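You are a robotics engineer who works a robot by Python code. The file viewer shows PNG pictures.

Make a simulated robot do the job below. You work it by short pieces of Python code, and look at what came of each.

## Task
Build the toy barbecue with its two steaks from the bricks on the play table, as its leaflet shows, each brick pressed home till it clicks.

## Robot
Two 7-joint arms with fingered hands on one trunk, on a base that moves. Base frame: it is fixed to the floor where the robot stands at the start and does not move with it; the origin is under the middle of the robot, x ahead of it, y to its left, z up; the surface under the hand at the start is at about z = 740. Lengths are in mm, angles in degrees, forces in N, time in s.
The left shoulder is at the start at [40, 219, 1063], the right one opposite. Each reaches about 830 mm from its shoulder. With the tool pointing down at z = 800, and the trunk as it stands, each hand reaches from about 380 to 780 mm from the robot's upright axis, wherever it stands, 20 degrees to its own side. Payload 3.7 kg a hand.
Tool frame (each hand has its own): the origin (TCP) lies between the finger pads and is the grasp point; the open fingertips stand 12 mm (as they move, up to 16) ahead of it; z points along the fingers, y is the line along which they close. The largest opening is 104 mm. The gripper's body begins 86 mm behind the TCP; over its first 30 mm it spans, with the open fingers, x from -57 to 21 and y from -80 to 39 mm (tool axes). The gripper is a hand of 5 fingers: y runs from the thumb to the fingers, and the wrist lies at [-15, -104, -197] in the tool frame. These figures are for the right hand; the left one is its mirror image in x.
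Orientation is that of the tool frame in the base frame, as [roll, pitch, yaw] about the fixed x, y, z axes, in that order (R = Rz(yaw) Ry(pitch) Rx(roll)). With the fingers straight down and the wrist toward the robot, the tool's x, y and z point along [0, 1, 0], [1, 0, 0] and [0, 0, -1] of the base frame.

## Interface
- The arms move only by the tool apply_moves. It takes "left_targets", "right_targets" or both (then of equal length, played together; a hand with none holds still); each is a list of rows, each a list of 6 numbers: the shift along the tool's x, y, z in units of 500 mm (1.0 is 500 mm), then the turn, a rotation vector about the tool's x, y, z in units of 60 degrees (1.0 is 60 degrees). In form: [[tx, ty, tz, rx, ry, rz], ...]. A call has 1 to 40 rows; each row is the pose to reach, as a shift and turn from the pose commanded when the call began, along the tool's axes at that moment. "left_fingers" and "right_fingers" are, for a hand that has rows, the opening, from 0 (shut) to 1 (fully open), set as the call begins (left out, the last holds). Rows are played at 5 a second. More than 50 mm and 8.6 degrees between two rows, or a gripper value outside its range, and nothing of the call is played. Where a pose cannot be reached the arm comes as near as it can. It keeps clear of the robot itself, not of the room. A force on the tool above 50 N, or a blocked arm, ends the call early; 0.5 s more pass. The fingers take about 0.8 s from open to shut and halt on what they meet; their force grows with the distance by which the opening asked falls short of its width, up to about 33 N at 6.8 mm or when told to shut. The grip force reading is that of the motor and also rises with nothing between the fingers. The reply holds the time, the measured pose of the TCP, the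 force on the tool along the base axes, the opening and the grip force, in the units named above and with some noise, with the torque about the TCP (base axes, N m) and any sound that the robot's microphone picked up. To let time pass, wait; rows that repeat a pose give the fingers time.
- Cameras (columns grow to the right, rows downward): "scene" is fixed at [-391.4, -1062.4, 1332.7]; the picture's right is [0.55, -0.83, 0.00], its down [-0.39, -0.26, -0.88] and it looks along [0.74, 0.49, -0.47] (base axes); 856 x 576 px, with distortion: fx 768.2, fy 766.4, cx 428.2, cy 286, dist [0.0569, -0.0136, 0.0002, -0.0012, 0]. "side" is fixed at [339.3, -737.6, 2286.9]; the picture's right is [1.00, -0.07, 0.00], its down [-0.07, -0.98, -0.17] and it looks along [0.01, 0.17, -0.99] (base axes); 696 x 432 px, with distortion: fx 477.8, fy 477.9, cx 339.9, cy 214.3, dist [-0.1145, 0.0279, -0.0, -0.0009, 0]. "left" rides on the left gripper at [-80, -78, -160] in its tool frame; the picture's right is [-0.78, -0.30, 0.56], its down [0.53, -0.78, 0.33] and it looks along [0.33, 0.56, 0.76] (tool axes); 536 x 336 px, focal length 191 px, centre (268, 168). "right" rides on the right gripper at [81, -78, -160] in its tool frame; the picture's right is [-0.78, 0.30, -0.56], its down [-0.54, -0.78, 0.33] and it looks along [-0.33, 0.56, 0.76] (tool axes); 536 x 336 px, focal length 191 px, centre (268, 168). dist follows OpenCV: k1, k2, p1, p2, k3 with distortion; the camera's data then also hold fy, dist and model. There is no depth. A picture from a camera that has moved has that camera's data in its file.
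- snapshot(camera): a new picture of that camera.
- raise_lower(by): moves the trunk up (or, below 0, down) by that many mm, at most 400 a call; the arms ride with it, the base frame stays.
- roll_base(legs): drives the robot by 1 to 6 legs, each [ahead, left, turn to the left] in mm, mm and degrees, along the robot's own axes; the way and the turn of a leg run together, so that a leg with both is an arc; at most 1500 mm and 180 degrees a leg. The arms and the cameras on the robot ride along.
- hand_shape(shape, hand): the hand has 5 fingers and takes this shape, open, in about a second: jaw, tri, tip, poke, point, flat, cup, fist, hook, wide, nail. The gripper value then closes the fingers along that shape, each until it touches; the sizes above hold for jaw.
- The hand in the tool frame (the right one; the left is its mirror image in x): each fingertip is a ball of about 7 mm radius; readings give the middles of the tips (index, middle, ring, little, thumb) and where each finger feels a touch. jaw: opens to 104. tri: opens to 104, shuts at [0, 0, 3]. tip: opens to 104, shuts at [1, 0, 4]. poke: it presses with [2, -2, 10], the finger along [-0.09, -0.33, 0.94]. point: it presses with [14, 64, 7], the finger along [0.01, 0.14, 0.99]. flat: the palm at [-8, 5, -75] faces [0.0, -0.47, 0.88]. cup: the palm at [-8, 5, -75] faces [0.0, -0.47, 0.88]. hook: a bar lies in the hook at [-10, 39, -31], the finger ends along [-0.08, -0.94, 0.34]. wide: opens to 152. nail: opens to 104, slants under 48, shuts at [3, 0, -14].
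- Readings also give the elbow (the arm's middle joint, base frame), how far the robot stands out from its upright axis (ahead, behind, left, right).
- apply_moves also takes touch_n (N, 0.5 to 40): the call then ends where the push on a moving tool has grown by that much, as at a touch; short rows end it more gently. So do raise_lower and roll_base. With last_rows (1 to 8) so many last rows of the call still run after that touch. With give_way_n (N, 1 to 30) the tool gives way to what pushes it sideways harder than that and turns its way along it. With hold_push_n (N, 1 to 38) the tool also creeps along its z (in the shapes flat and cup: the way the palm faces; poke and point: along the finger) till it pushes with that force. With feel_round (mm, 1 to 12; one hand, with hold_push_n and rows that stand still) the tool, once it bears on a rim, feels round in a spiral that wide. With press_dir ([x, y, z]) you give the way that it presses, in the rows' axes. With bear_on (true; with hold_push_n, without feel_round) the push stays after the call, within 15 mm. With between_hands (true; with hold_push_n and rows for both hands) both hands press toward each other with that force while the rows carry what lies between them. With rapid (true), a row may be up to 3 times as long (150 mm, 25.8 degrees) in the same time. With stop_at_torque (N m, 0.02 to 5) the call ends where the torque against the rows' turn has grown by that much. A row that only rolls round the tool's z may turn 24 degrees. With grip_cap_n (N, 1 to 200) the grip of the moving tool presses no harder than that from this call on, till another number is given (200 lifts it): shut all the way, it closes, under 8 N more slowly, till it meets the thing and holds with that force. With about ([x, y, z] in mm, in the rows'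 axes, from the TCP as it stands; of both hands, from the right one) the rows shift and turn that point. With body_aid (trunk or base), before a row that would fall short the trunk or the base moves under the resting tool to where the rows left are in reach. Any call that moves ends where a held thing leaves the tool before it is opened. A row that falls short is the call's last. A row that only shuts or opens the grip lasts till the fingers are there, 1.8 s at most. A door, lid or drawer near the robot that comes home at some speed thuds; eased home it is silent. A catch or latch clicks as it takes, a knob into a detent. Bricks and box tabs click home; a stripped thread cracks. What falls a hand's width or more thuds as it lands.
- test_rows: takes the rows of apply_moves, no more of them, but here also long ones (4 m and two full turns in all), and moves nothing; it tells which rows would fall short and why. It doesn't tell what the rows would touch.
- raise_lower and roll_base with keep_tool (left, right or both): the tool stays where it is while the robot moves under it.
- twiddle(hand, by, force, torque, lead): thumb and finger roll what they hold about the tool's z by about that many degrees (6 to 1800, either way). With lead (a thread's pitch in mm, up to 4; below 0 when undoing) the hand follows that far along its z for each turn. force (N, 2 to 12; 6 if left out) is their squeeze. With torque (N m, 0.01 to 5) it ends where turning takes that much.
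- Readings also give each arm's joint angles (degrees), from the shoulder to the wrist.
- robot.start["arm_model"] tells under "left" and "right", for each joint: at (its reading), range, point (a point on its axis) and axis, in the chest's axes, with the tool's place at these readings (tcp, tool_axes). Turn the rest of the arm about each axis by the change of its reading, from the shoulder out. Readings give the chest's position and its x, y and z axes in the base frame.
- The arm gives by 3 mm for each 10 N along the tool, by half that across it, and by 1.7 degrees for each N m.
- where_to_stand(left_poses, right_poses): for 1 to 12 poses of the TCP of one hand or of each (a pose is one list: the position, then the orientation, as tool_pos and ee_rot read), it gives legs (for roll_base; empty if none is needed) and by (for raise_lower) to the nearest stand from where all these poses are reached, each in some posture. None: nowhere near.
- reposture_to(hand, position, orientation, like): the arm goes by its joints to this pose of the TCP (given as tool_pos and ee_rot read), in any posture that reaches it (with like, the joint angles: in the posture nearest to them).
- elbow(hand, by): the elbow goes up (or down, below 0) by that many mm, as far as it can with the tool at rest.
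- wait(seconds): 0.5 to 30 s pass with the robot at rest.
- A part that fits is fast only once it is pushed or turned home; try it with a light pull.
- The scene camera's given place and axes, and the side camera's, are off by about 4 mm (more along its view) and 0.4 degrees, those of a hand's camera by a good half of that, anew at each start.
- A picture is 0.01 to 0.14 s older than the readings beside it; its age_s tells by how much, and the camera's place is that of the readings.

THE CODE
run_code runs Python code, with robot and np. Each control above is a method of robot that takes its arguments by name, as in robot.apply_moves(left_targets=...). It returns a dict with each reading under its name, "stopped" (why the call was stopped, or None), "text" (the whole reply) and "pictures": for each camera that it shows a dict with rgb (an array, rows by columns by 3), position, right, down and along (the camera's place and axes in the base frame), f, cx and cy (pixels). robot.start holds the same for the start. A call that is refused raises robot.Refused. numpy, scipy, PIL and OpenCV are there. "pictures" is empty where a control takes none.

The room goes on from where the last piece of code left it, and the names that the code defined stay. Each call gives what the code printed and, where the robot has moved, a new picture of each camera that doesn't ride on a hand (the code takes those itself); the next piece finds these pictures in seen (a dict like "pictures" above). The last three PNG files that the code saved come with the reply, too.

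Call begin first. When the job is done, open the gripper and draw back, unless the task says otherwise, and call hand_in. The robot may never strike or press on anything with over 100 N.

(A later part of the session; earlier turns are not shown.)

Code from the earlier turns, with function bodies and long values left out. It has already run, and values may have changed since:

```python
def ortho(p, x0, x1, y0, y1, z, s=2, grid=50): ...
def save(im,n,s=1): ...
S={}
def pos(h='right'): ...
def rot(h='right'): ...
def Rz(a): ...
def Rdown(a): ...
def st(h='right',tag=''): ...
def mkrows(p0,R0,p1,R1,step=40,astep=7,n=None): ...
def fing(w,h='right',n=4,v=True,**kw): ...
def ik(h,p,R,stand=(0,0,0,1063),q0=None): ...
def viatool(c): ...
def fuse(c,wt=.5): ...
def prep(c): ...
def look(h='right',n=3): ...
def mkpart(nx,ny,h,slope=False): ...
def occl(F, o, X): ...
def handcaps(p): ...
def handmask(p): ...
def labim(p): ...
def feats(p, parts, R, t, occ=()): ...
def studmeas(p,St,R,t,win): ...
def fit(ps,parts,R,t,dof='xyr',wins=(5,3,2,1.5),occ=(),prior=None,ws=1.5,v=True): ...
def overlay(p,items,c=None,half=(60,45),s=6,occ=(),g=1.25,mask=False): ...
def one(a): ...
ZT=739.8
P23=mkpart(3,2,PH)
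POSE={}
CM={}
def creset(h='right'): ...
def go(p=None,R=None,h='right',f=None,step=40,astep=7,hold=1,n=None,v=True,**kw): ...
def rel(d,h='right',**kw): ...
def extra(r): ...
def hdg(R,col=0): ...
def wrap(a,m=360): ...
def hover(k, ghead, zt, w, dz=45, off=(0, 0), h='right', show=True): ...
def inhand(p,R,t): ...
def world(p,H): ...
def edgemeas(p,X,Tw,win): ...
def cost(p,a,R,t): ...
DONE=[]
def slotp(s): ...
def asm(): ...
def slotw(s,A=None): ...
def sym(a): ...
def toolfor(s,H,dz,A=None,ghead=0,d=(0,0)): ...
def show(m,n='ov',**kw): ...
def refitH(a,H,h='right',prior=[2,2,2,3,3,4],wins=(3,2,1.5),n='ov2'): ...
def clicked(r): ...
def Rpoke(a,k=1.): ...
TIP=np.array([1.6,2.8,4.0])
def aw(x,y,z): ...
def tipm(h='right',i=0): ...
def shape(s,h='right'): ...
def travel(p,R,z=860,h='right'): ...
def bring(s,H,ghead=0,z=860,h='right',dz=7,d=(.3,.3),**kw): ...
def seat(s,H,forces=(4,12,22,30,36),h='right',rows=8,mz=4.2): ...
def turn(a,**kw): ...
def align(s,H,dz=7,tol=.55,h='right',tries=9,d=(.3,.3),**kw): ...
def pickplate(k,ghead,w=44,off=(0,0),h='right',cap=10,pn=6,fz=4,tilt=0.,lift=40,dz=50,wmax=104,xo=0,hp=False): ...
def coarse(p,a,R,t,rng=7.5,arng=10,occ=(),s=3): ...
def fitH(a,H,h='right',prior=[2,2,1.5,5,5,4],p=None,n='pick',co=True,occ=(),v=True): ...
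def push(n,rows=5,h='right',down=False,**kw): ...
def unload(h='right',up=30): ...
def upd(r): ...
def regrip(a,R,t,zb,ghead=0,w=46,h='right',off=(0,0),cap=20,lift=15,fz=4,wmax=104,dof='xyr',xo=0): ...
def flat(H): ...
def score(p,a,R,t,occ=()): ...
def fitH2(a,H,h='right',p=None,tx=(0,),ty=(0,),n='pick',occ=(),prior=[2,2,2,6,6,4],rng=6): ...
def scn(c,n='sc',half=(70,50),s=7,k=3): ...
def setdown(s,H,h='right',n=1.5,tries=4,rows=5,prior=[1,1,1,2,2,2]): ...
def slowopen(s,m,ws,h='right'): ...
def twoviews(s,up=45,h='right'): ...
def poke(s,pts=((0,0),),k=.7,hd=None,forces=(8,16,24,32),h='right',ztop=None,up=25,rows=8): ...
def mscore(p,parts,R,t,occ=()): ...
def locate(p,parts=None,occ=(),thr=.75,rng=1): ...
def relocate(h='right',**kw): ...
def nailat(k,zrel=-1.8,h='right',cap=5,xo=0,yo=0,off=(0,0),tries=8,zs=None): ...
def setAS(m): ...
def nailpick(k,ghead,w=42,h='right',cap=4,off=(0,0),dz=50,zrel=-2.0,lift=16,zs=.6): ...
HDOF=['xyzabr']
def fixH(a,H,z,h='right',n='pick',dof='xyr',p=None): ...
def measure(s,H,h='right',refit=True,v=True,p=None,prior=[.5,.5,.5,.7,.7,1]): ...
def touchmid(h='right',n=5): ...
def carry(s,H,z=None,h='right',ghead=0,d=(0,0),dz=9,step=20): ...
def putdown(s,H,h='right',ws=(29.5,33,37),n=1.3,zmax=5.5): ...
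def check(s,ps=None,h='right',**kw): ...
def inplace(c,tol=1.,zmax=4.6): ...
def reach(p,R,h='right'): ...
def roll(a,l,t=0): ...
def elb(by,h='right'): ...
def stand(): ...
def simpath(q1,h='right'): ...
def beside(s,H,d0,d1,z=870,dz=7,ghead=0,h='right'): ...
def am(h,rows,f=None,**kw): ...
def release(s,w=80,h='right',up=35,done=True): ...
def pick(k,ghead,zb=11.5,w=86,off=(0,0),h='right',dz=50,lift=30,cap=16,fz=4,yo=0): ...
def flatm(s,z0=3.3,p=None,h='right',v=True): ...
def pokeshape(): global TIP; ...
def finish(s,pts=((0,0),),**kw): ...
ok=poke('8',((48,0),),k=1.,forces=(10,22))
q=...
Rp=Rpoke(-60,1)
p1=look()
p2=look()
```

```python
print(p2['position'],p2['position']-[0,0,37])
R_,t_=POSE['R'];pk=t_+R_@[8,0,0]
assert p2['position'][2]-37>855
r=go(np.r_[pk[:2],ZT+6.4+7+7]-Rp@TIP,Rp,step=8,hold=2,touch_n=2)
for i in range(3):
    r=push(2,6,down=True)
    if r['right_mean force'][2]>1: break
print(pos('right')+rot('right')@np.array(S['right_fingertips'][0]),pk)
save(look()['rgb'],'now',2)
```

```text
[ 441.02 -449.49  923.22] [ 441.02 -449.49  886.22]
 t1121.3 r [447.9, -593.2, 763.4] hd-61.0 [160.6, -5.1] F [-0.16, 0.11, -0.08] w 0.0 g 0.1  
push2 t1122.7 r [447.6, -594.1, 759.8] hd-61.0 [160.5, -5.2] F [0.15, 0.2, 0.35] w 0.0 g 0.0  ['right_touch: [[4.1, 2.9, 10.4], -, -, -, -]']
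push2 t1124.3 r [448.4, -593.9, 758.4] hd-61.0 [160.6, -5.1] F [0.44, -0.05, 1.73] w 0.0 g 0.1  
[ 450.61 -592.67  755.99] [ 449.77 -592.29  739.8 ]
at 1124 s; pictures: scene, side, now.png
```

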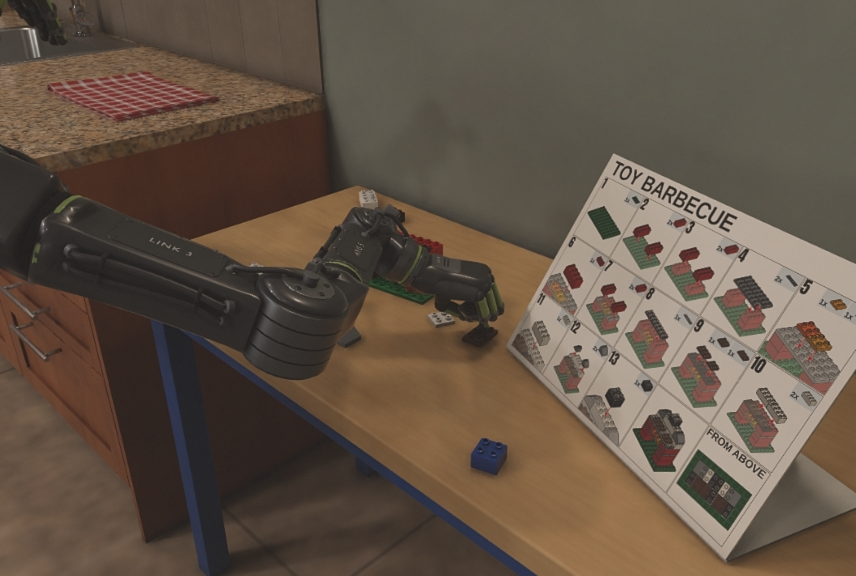

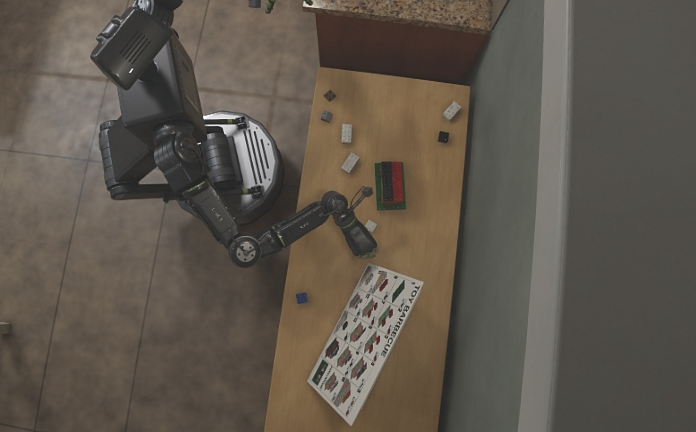

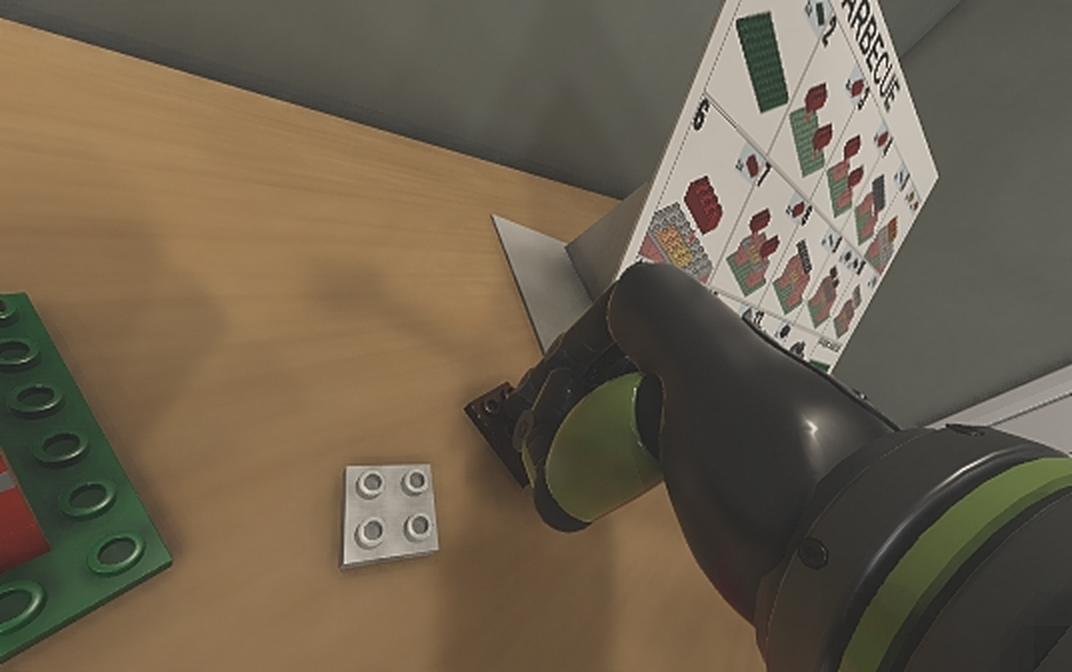

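```python
def drag(d,ang=0,n=2.5,step=4,h='right'):
    creset(h);c=CM[h];tip=c['p']+c['R']@TIP;R1=Rz(ang)@c['R'];p1=tip+np.r_[d,0]-R1@TIP
    rows=mkrows(c['p'],c['R'],p1,R1,step,4)
    r=am(h,rows+[rows[-1]],hold_push_n=n,press_dir=[float(x) for x in rot(h).T@[0,0,-1]]);st(h)
drag([-35,12]);a=look()
drag([-35,22],25);b=look()
save(np.hstack([a['rgb'],b['rgb']]),'now',1.5);print(S['right_joint angles'],S['right_elbow'])
```

```text
t1126.8 r [413.2, -582.6, 755.1] hd-61.0 [160.5, -5.2] F [-0.6, -1.2, 1.9] w 0.0 g 0.0  ['right_touch: [[0.1, -5.0, 3.9], -, -, -, -]']
 t1129.7 r [377.7, -561.0, 754.7] hd-36.0 [160.6, -5.3] F [-0.2, 0.1, 1.5] w 0.0 g 0.0  ['right_touch: [[1.7, -6.5, 5.5], -, -, -, -]']
[15.2, 84.9, -44.8, 112.0, 8.6, -59.9, 108.0] [7.9, -641.2, 1032.1]
at 1130 s; pictures: scene, side, now.png
```

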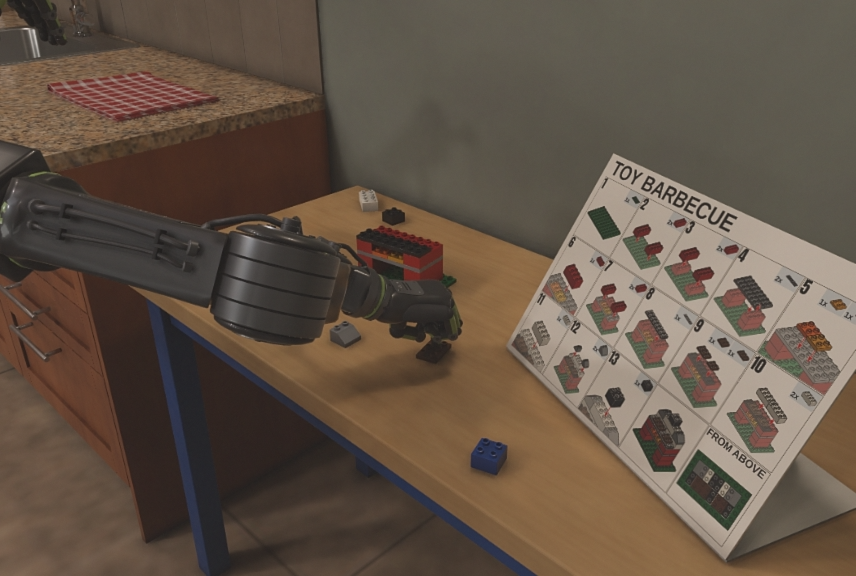

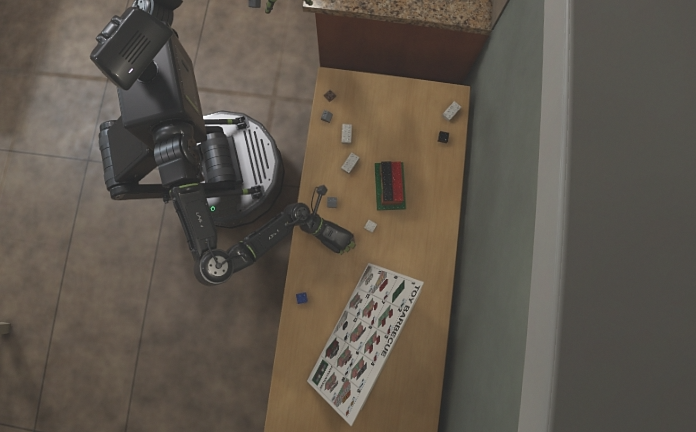

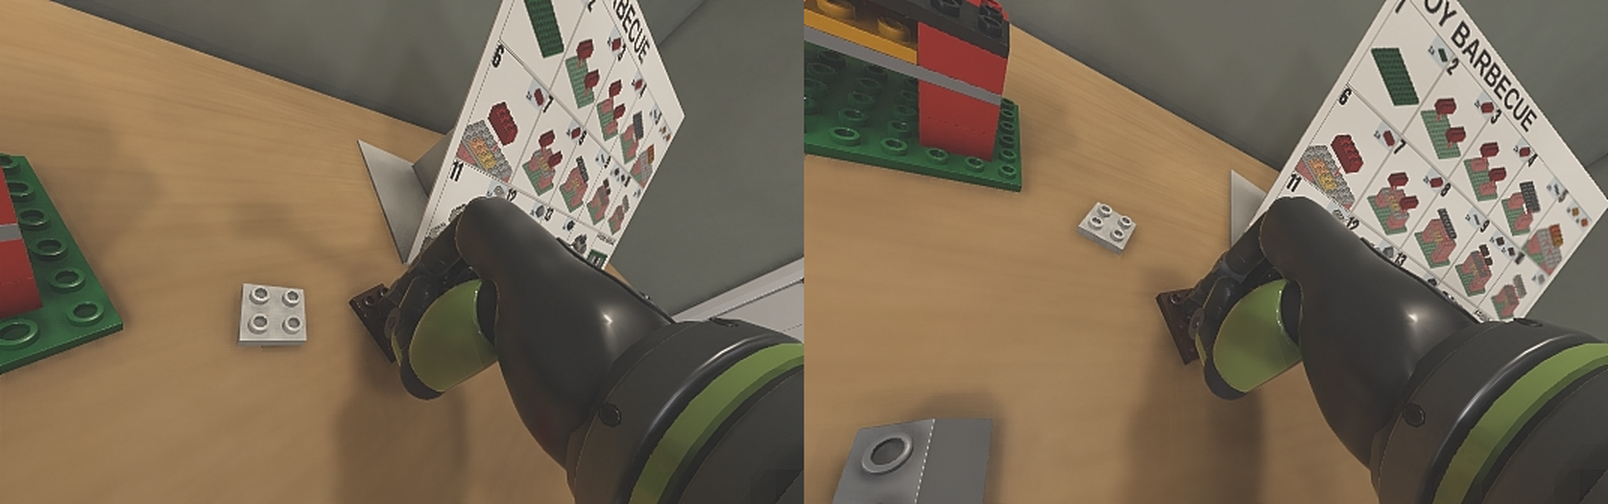

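```python
drag([0,15],40)
unload(up=45);print(S['right_joint angles'],S['right_elbow'])
p=look();save(ortho(p,320,480,-620,-480,ZT+6.4,s=5),'o1')
```

```text
t1132.4 r [380.0, -546.1, 754.9] hd3.8 [160.4, -5.6] F [-0.2, -0.4, 1.4] w 0.0 g 0.1  ['right_touch: [[2.8, -1.9, 6.9], -, -, -, -]']
[11.7, 101.2, -46.4, 104.3, -15.1, -7.4, 119.8] [-11.1, -644.3, 1121.2]
at 1135 s; pictures: scene, side, o1.png
```

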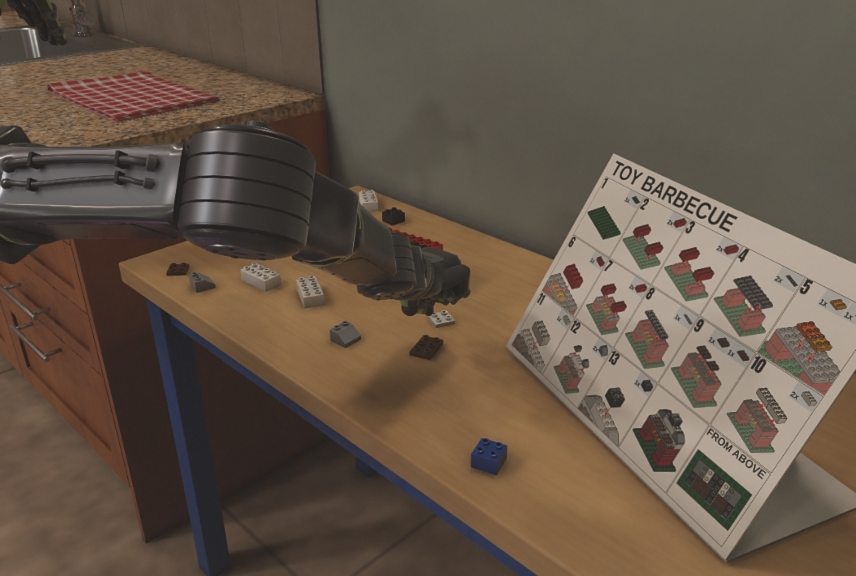

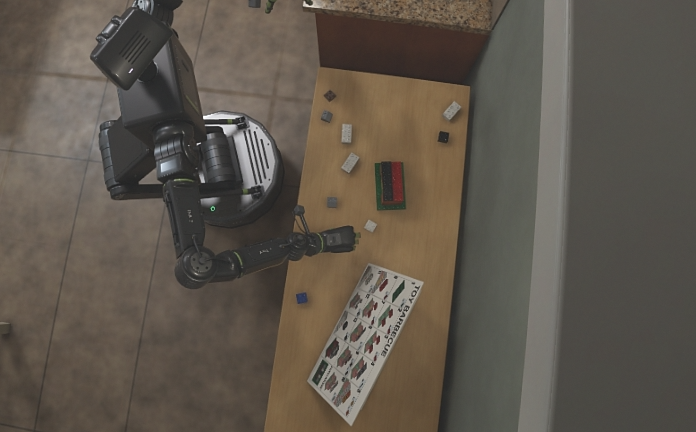

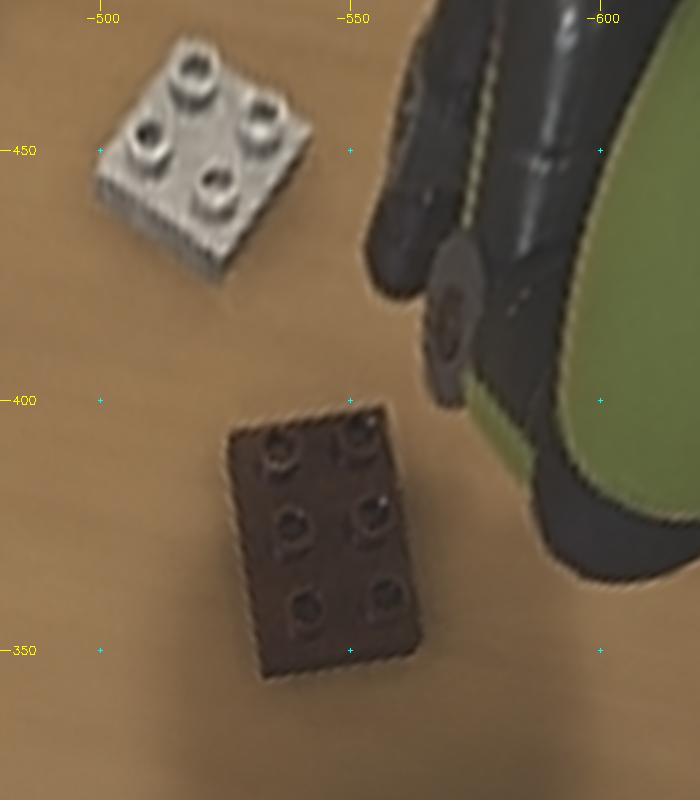

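```python
R_,t_=coarse(p,P23,Rz(9),np.array([372,-545,ZT]),rng=5,arng=7);POSE['R']=fit(p,one(P23),R_,t_,'xyr',wins=(3,2,1.5))
go([378,-545,830],Rpoke(-40,1));print(S['right_joint angles'],S['right_elbow'])
elb(-90);print(S['right_joint angles'],S['right_elbow'])
go([372,-545,810],Rdown(-80));print(S['right_joint angles'],S['right_elbow'])
shape('jaw');shape('nail');fing(42);print(S['right_fingertips'])
```

```text
fit [ 373.11 -545.47  739.8 ] ang [0.   0.   9.24] n 88 studs 5 med 0.14 p80 1.03
 t1136.6 r [376.5, -546.0, 831.3] hd-40.7 [160.8, -4.9] F [-0.4, 0.1, -0.8] w 0.0 g 0.0  
[-5.0, 79.8, -6.2, 119.9, 18.8, -76.2, 92.2] [-5.1, -640.4, 1010.2]
[-5.0, 61.3, 6.0, 119.7, 12.6, -81.5, 72.9] [-12.9, -608.4, 918.8] [] None
[-5.0, 61.3, 6.0, 119.7, 12.6, -81.5, 72.9] [-12.9, -608.4, 918.8]
 t1139.8 r [371.4, -545.5, 810.7] hd-80.2 [-179.7, 0.2] F [-0.4, 0.9, -0.9] w 0.0 g 0.1  
[34.3, 57.8, -25.0, 98.2, 26.8, -115.6, 97.2] [87.9, -573.9, 935.2]
 t1143.6 r [371.6, -545.5, 810.5] hd-80.0 [-179.7, 0.1] F [0.05, -0.05, 0.13] w 41.8 g 0.0  
[[0.8, 28.1, -14.7], [-8.9, -2.4, -47.0], [-24.7, -6.5, -55.4], [-36.1, -7.8, -61.1], [1.9, -28.8, -15.0]]
at 1144 s; pictures: scene, side
```

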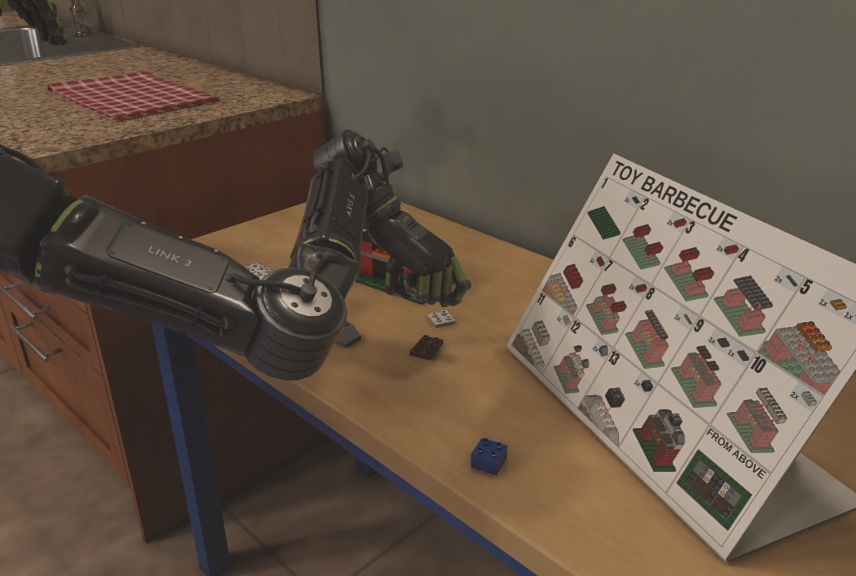

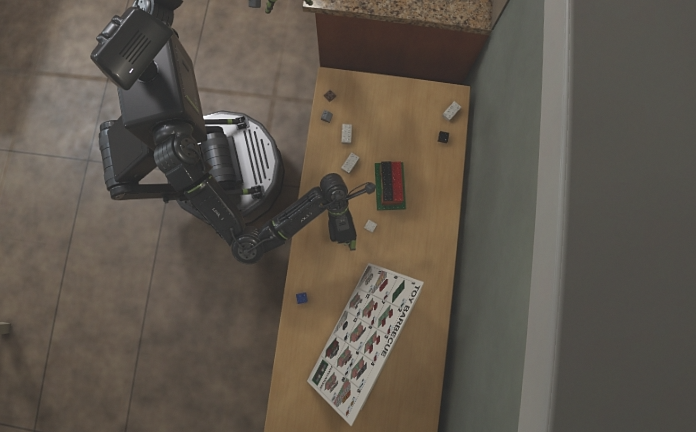

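```python
elb(60)
H=nailpick('R',-81,w=42,cap=4,zrel=-1.9)
print(S['right_joint angles'],S['right_elbow'])
```

```text
[50.2, 67.2, -50.6, 98.1, 41.3, -108.1, 108.8] [89.7, -600.0, 996.0] [] None
fit [ 373.72 -544.91  739.8 ] ang [0.   0.   9.41] n 159 studs 10 med 0.23 p80 1.09
in hand [-1.01  0.66 -1.37] tcp z 737.8
in hand [-0.39  0.3  -1.91] tcp z 737.2
 t1151.9 r [373.7, -544.9, 738.0] hd-80.7 [179.8, 0.0] F [-0.09, -0.06, 1.06] w 23.7 g 4.0  ['right_touch: [[0.3, 9.7, -6.8], -, -, -, [-2.3, -20.8, -7.2]]']
H [-0.28 -4.65  0.47] lean [-0.37 -1.2 ] yaw -0.7 score 1.47
 t1154.6 r [371.9, -544.5, 753.4] hd-80.5 [179.9, 0.0] F [-0.6, -0.9, -0.2] w 23.6 g 4.5  ['right_touch: [[-1.2, 10.7, -7.5], -, -, -, [-1.7, -20.4, -7.3]]']
H [-0.64 -4.66  0.52] lean [1.96 0.11] yaw -1.3 score 1.29
 t1156.6 r [372.0, -544.5, 753.3] hd-80.5 [179.9, 0.0] F [-0.09, -0.01, -0.15] w 25.1 g 4.6  ['right_touch: [[-1.4, 10.4, -7.7], -, -, -, [-2.5, -21.7, -7.3]]']
H [-0.43 -5.02 -0.61] lean [ 2.18 -1.66] yaw -1.3 score 1.09
[44.1, 65.0, -51.9, 94.9, 37.8, -102.1, 112.3] [88.2, -592.5, 975.1]
at 1157 s; pictures: scene, side, pick.png
```

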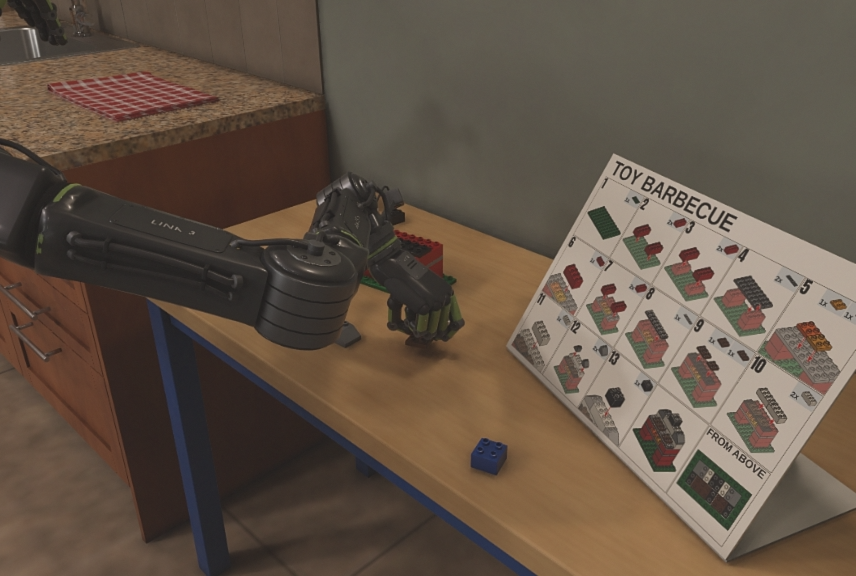

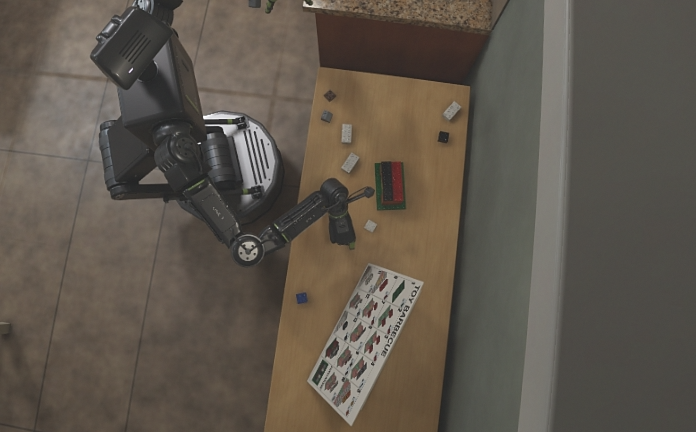

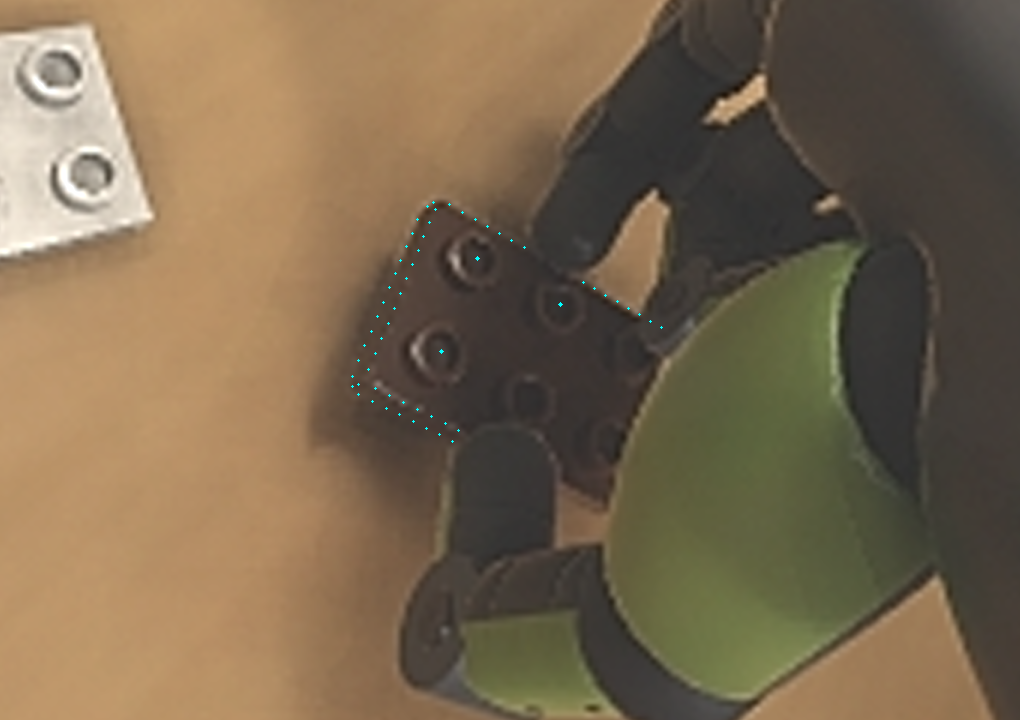

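```python
H=fixH(P23,H,-1.2);HDOF[0]='xyr'
m=carry('9a',H,dz=8,d=(.2,.2))
st();print(S['right_joint angles'],S['right_elbow'])
```

```text
H [ 0.03 -5.42 -1.2 ] lean [-0. -0.] yaw -2.2 score 0.66
9a err [ 0.09 -0.24 29.77] yaw -0.37 lean [ 0.21 -0.28] base [ 526.86 -391.64  739.87] -92.29 sc 1.03 0.71
9a err [ 0.56 -0.25 10.13] yaw -0.51 lean [0.01 0.23] base [ 526.71 -390.61  740.02] -92.54 sc 0.98 0.54
9a err [1.03 0.81 8.75] yaw -0.01 lean [0.02 0.3 ] base [ 526.06 -391.39  740.04] -92.43 sc 1.05 0.56
9a err [1.35 0.46 8.04] yaw -0.12 lean [-0.01  0.32] base [ 526.23 -391.34  739.86] -92.40 sc 1.12 0.56
9a err [0.97 0.39 7.47] yaw -0.14 lean [0.02 0.32] base [ 525.98 -391.53  739.79] -92.50 sc 1.02 0.47
9a err [0.97 0.39 7.35] yaw -0.29 lean [0.02 0.32] base [ 525.98 -391.58  739.84] -92.48 sc 1.01 0.48
9a err [1.03 0.37 7.5 ] yaw -0.23 lean [0.02 0.32] base [ 526.   -391.55  739.75] -92.47 sc 1.02 0.47
9a err [-0.18  0.25  8.07] yaw -0.19 lean [-0.03  0.35] base [ 525.9  -391.22  739.77] -92.40 sc 0.99 0.47
 t1169.0 r [516.9, -367.2, 823.8] hd-4.0 [-179.7, 0.0] F [0.04, -0.19, -0.15] w 24.8 g 3.9  ['right_touch: [[-2.0, 10.6, -6.9], -, -, -, [-1.1, -21.6, -7.3]]']
[62.6, 49.5, -55.6, 81.8, 46.8, -71.4, 41.7] [164.5, -526.7, 978.4]
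at 1169 s; pictures: scene, side, pick.png, ov.png
```

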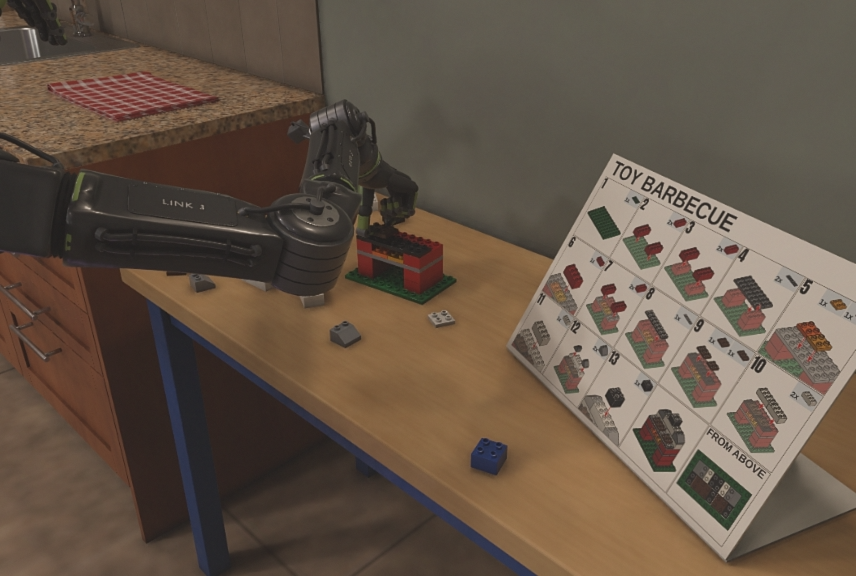

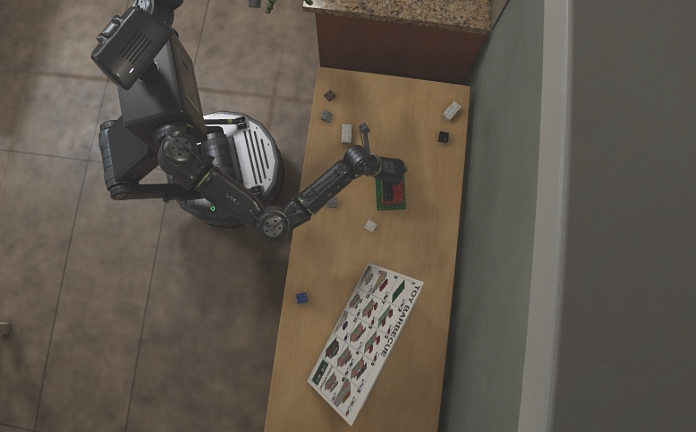

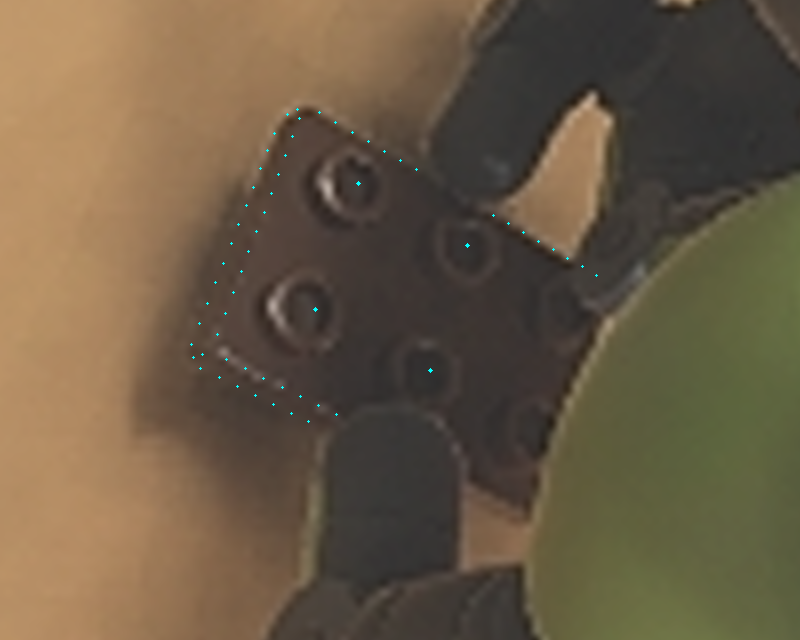

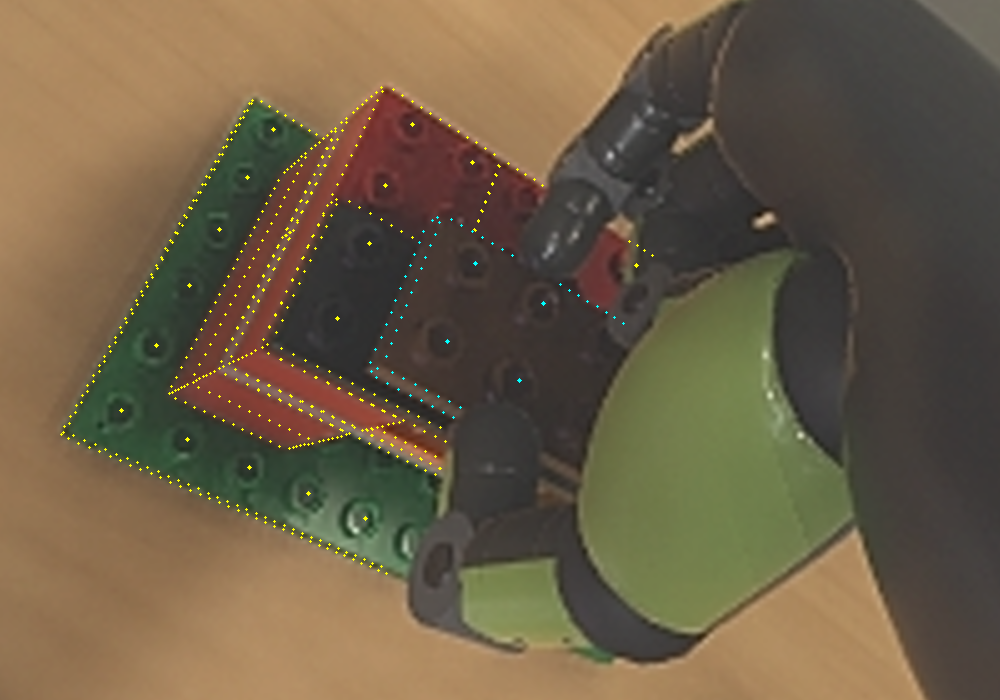

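```python
m=setdown('9a',H,n=1.3,tries=6);setAS(m)
m2=flatm('9a');show(m2,half=(60,45),s=9)
```

```text
push1.3 t1170.2 r [517.2, -365.3, 821.7] hd-4.0 [-179.7, -0.1] F [-0.07, 0.07, 0.02] w 24.8 g 4.3  ['right_touch: [[-2.0, 11.0, -7.1], -, -, -, [-1.6, -20.7, -7.1]]']
9a err [-0.23  0.24  5.98] yaw -0.61 lean [0.02 0.31] base [ 526.64 -390.62  740.06] -92.31 sc 1.06 0.47
push1.3 t1171.6 r [516.5, -367.5, 817.8] hd-4.0 [-179.7, 0.0] F [-0.22, 0.07, 0.22] w 24.9 g 4.2  ['right_touch: [[-0.9, 10.0, -7.0], -, -, -, [-2.9, -21.0, -6.5]]']
9a err [-0.14  0.34  2.96] yaw 0.47 lean [-0.    0.31] base [ 526.07 -391.23  739.73] -92.64 sc 1.02 0.61
push1.3 t1172.7 r [517.4, -365.4, 818.1] hd-4.0 [-179.7, 0.0] F [0.37, 0.02, 0.99] w 24.9 g 3.7  ['right_touch: [[-1.0, 9.0, -6.9], -, -, -, [-3.4, -21.3, -6.6]]']
9a err [ 0.23 -0.32  2.25] yaw 0.46 lean [-0.01  0.3 ] base [ 526.25 -390.22  740.35] -92.74 sc 1.07 0.92
9a flat err [-0.23 -0.77  3.3 ] yaw 0.34 base [ 526.3  -390.21  740.29] sc 1.07 0.92
at 1173 s; pictures: scene, side, ov.png
```

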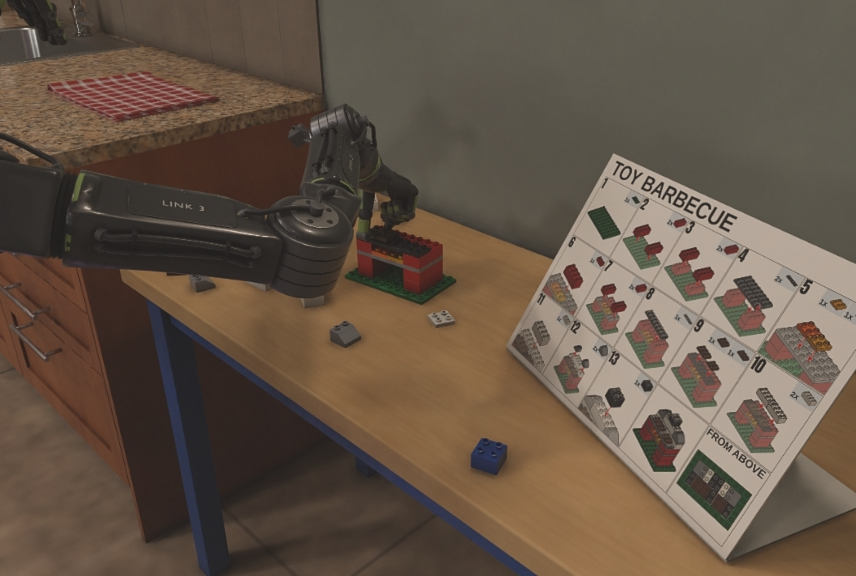

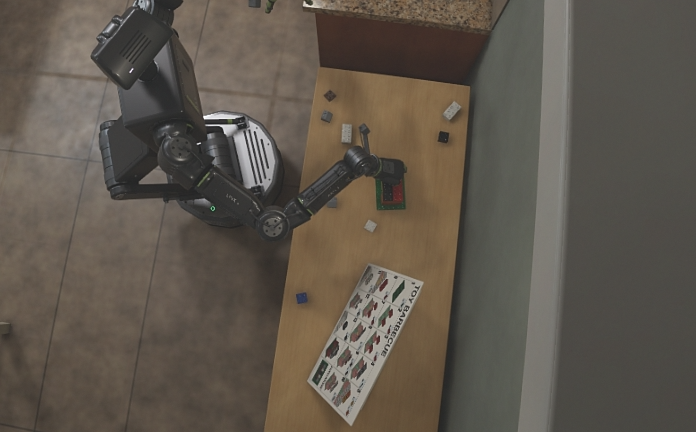

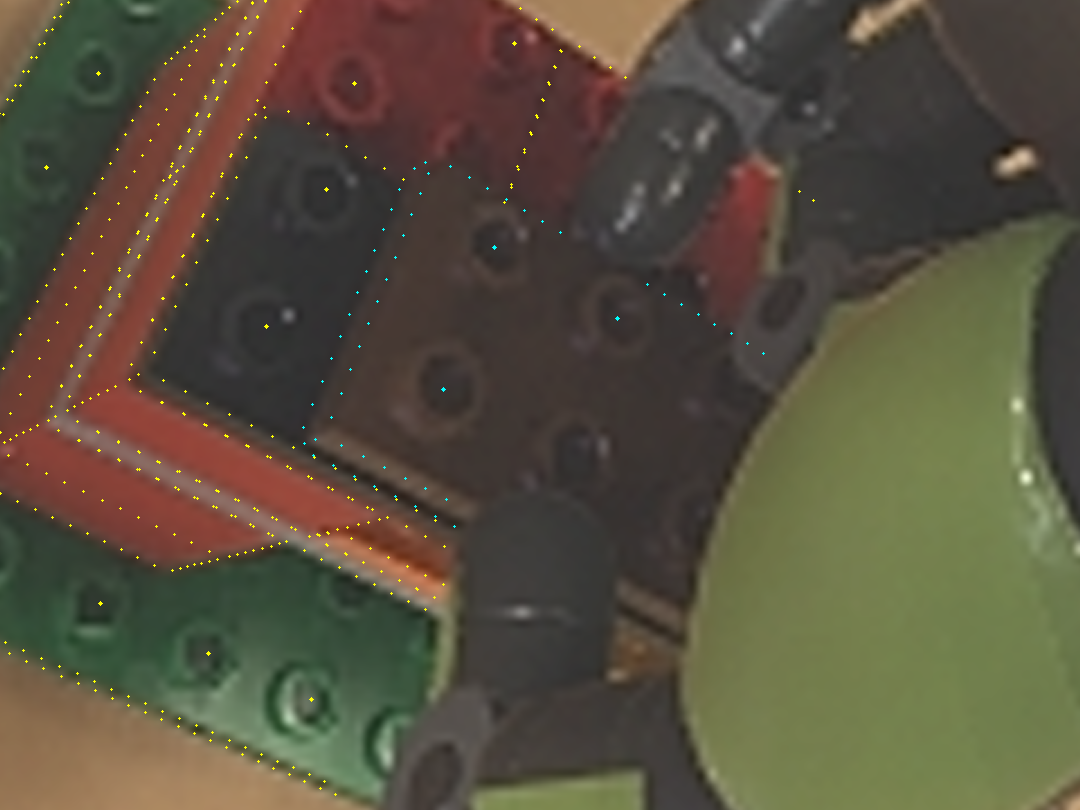

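```python
print(S['right_fingertips'])
for w in (28.5,32):
    fing(w,n=2);m=flatm('9a');print(S['right_fingertips'][0],S['right_fingertips'][4])
show(m,half=(60,45),s=9)
```

```text
[[2.9, 15.1, -13.1], [-8.6, -2.9, -55.5], [-24.5, -6.6, -63.0], [-36.5, -6.1, -67.7], [1.0, -26.9, -14.3]]
 t1173.6 r [517.3, -366.1, 818.0] hd-4.0 [-179.7, -0.1] F [-0.23, -0.03, 0.93] w 30.0 g 0.0  ['right_touch: [-, -, -, -, [-2.3, -19.2, -7.2]]']
9a flat err [-0.57 -0.13  3.3 ] yaw 1.00 base [ 528.81 -390.34  741.93] sc 0.81 0.56
[1.7, 20.9, -12.2] [1.1, -25.7, -13.4]
 t1175.0 r [517.5, -366.3, 818.1] hd-4.0 [-179.7, 0.0] F [-0.46, 0.22, -0.22] w 31.2 g 0.0  
  searched: score 1.06 [ 531.84 -390.46  740.2 ]
9a flat err [0.62 0.05 3.3 ] yaw -0.35 base [ 531.84 -390.46  740.2 ] sc 1.06 0.52
[1.7, 22.8, -14.0] [2.3, -23.8, -15.3]
at 1175 s; pictures: scene, side, ov.png
```

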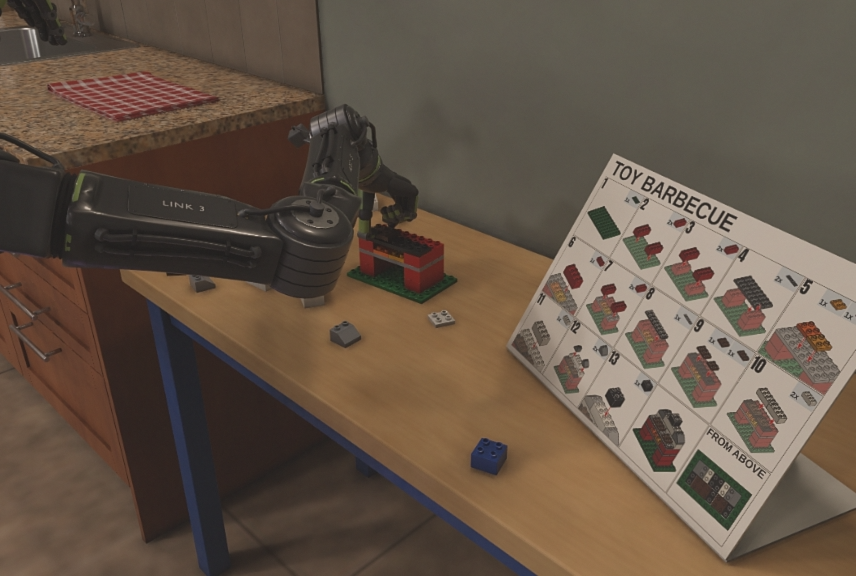

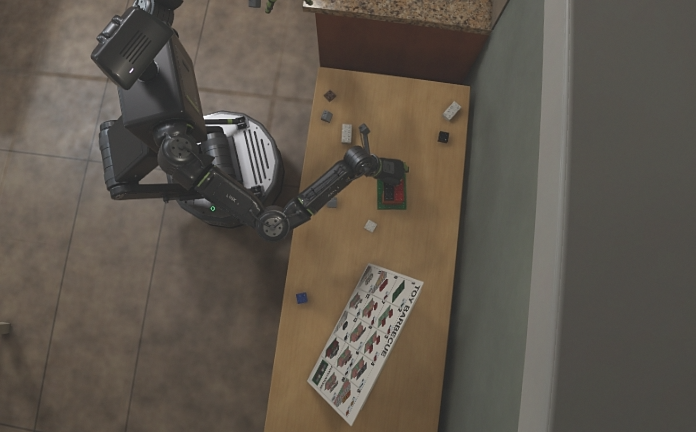

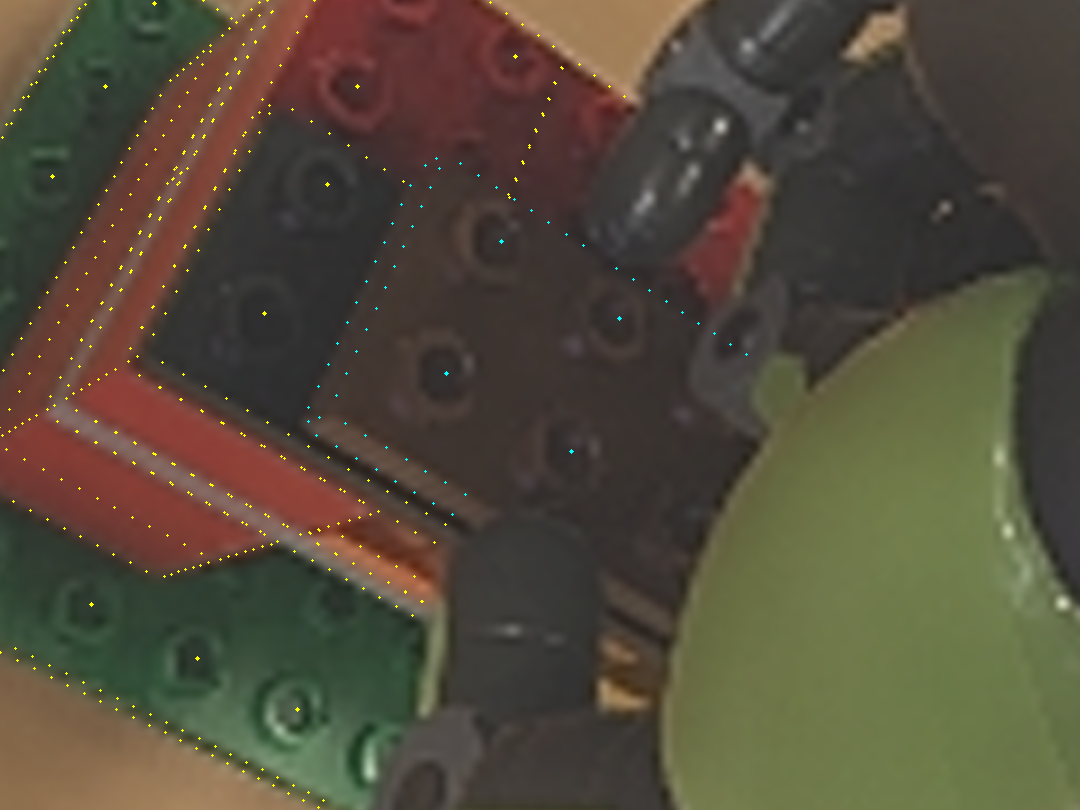

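```python
setAS(m)
fing(37,n=2)
creset('right');rel((0,0,7),step=1.5,hold=0,v=False);rel((0,0,22),step=6,v=False)
c=check('9a',twoviews('9a'),z0=3.5)
```

```text
t1175.7 r [517.4, -366.3, 818.1] hd-4.0 [-179.7, 0.0] F [0.02, 0.13, -0.26] w 37.1 g 0.0  
check 9a err [ 0.12 -0.01  3.52] yaw -0.02 lean [-0.63 -1.3 ] base [ 531.4 -390.6  739.8] -94.60 moved 0.2 score [1.53 1.21]
at 1182 s; pictures: scene, side, ov.png
```

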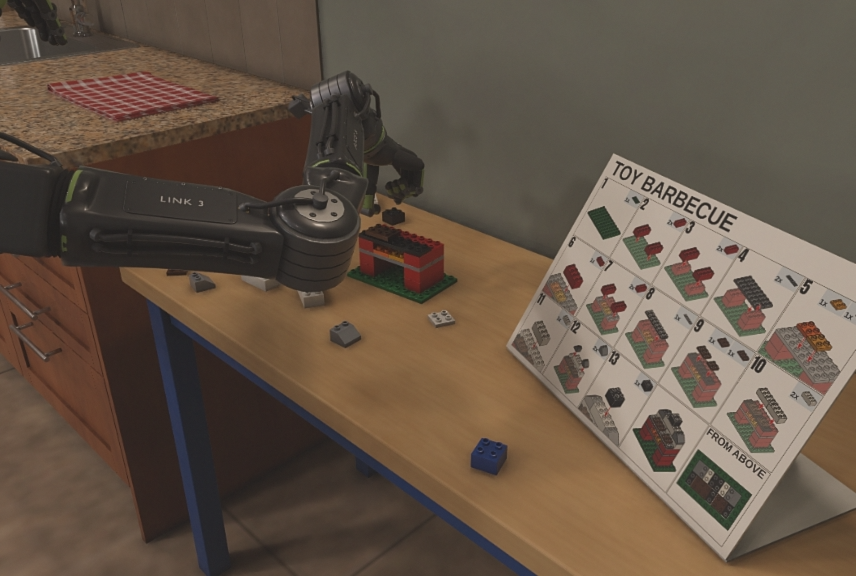

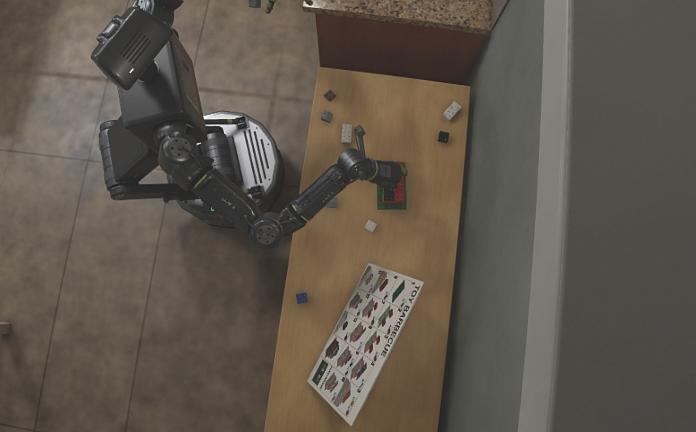

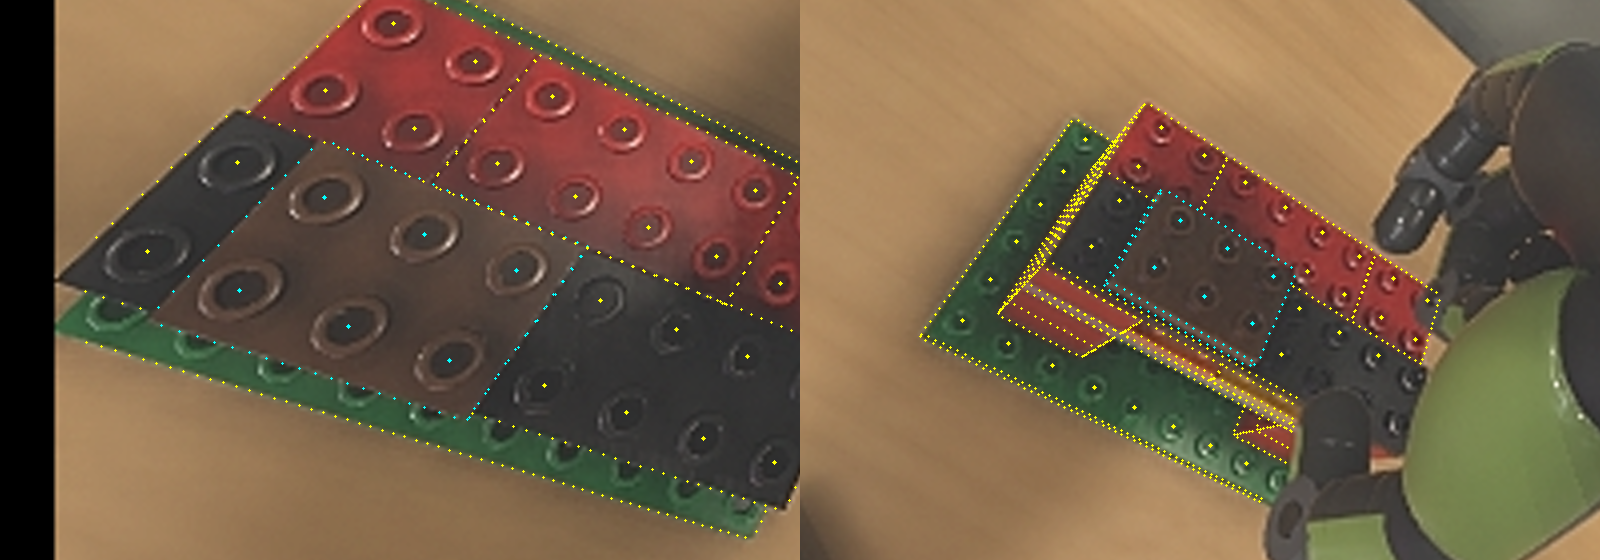

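```python
ok=finish('9a',pts=((0,0.5),(8,0),(-8,0)),forces=(8,15,22));print(ok,DONE)
```

```text
TIP [3.9 1.1 3.1]
push3 t1189.8 r [515.1, -369.1, 839.1] hd-5.7 [160.8, -5.4] F [-0.16, -0.22, 1.81] w 0.0 g 0.1  ['right_touch: [[2.2, 2.8, 11.6], -, -, -, -]']
  tip [ 0.74 -1.4   5.78]
push8 t1191.6 r [516.1, -368.6, 838.9] hd-5.4 [160.4, -5.4] F [-0.81, 0.05, 6.73] w 0.0 g 0.0  ['right_touch: [[2.8, 4.5, 10.7], -, -, -, -]']
  tip [1.18 0.87 6.05]
push15 t1193.7 r [514.8, -369.8, 836.3] hd-5.5 [159.8, -5.4] F [-0.28, -0.25, 12.82] w 0.0 g 0.0  ['right_touch: [[0.9, 3.6, 8.8], -, -, -, -]']
  tip [ 2.49 -0.29  3.47]
push22 t1195.8 r [514.6, -369.3, 835.2] hd-5.6 [159.3, -5.5] F [-2.57, -0.89, 20.54] w 0.0 g 0.0  ['right_touch: [[0.7, 4.1, 8.2], -, -, -, -]']
  tip [1.5  0.83 3.7 ]
push3 t1205.2 r [517.0, -377.2, 834.7] hd-5.5 [160.5, -5.2] F [0.22, -0.06, 0.32] w 0.0 g 0.1  ['right_touch: [[0.2, -2.0, 4.6], -, -, -, -]']
push3 t1206.8 r [516.5, -377.5, 833.4] hd-5.5 [160.5, -5.2] F [0.89, 0.61, 2.81] w 0.0 g 0.1  ['right_touch: [[-1.3, -1.8, 4.7], -, -, -, -]']
  tip [9.67 1.1  0.69]
push8 t1208.8 r [516.2, -377.0, 833.1] hd-5.5 [160.3, -5.3] F [-0.27, 0.27, 6.99] w 0.0 g 0.1  ['right_touch: [[-2.5, 2.3, 7.7], -, -, -, -]']
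  tip [9.64 1.86 1.17]
push15 t1210.8 r [516.4, -376.5, 832.6] hd-5.5 [159.8, -5.4] F [-1.69, -0.11, 13.58] w 0.0 g 0.0  ['right_touch: [[-2.1, 3.1, 7.2], -, -, -, -]']
  tip [9.12 2.03 0.69]
   >> 1212.9 heard: click
push22 t1212.9 r [515.7, -376.7, 831.2] hd-5.6 [159.3, -5.6] F [-2.74, -0.08, 20.23] w 0.0 g 0.0  ['right_touch: [[1.0, 3.5, 9.4], -, -, -, -]', 'heard: click']
  tip [ 8.95  0.05 -1.13]
clicked True
check 9a err [ 0.09 -0.04  0.18] yaw -0.08 lean [-0.15 -1.64] base [ 535.2  -392.88  739.8 ] -94.12 moved 0.4 score [1.52 1.2 ]
True ['2a', '2b', '3a', '3b', '4f', '4b', '5o', '5y', '6', '7a', '7b', '8', '9a']
at 1220 s; pictures: scene, side, ov.png
```

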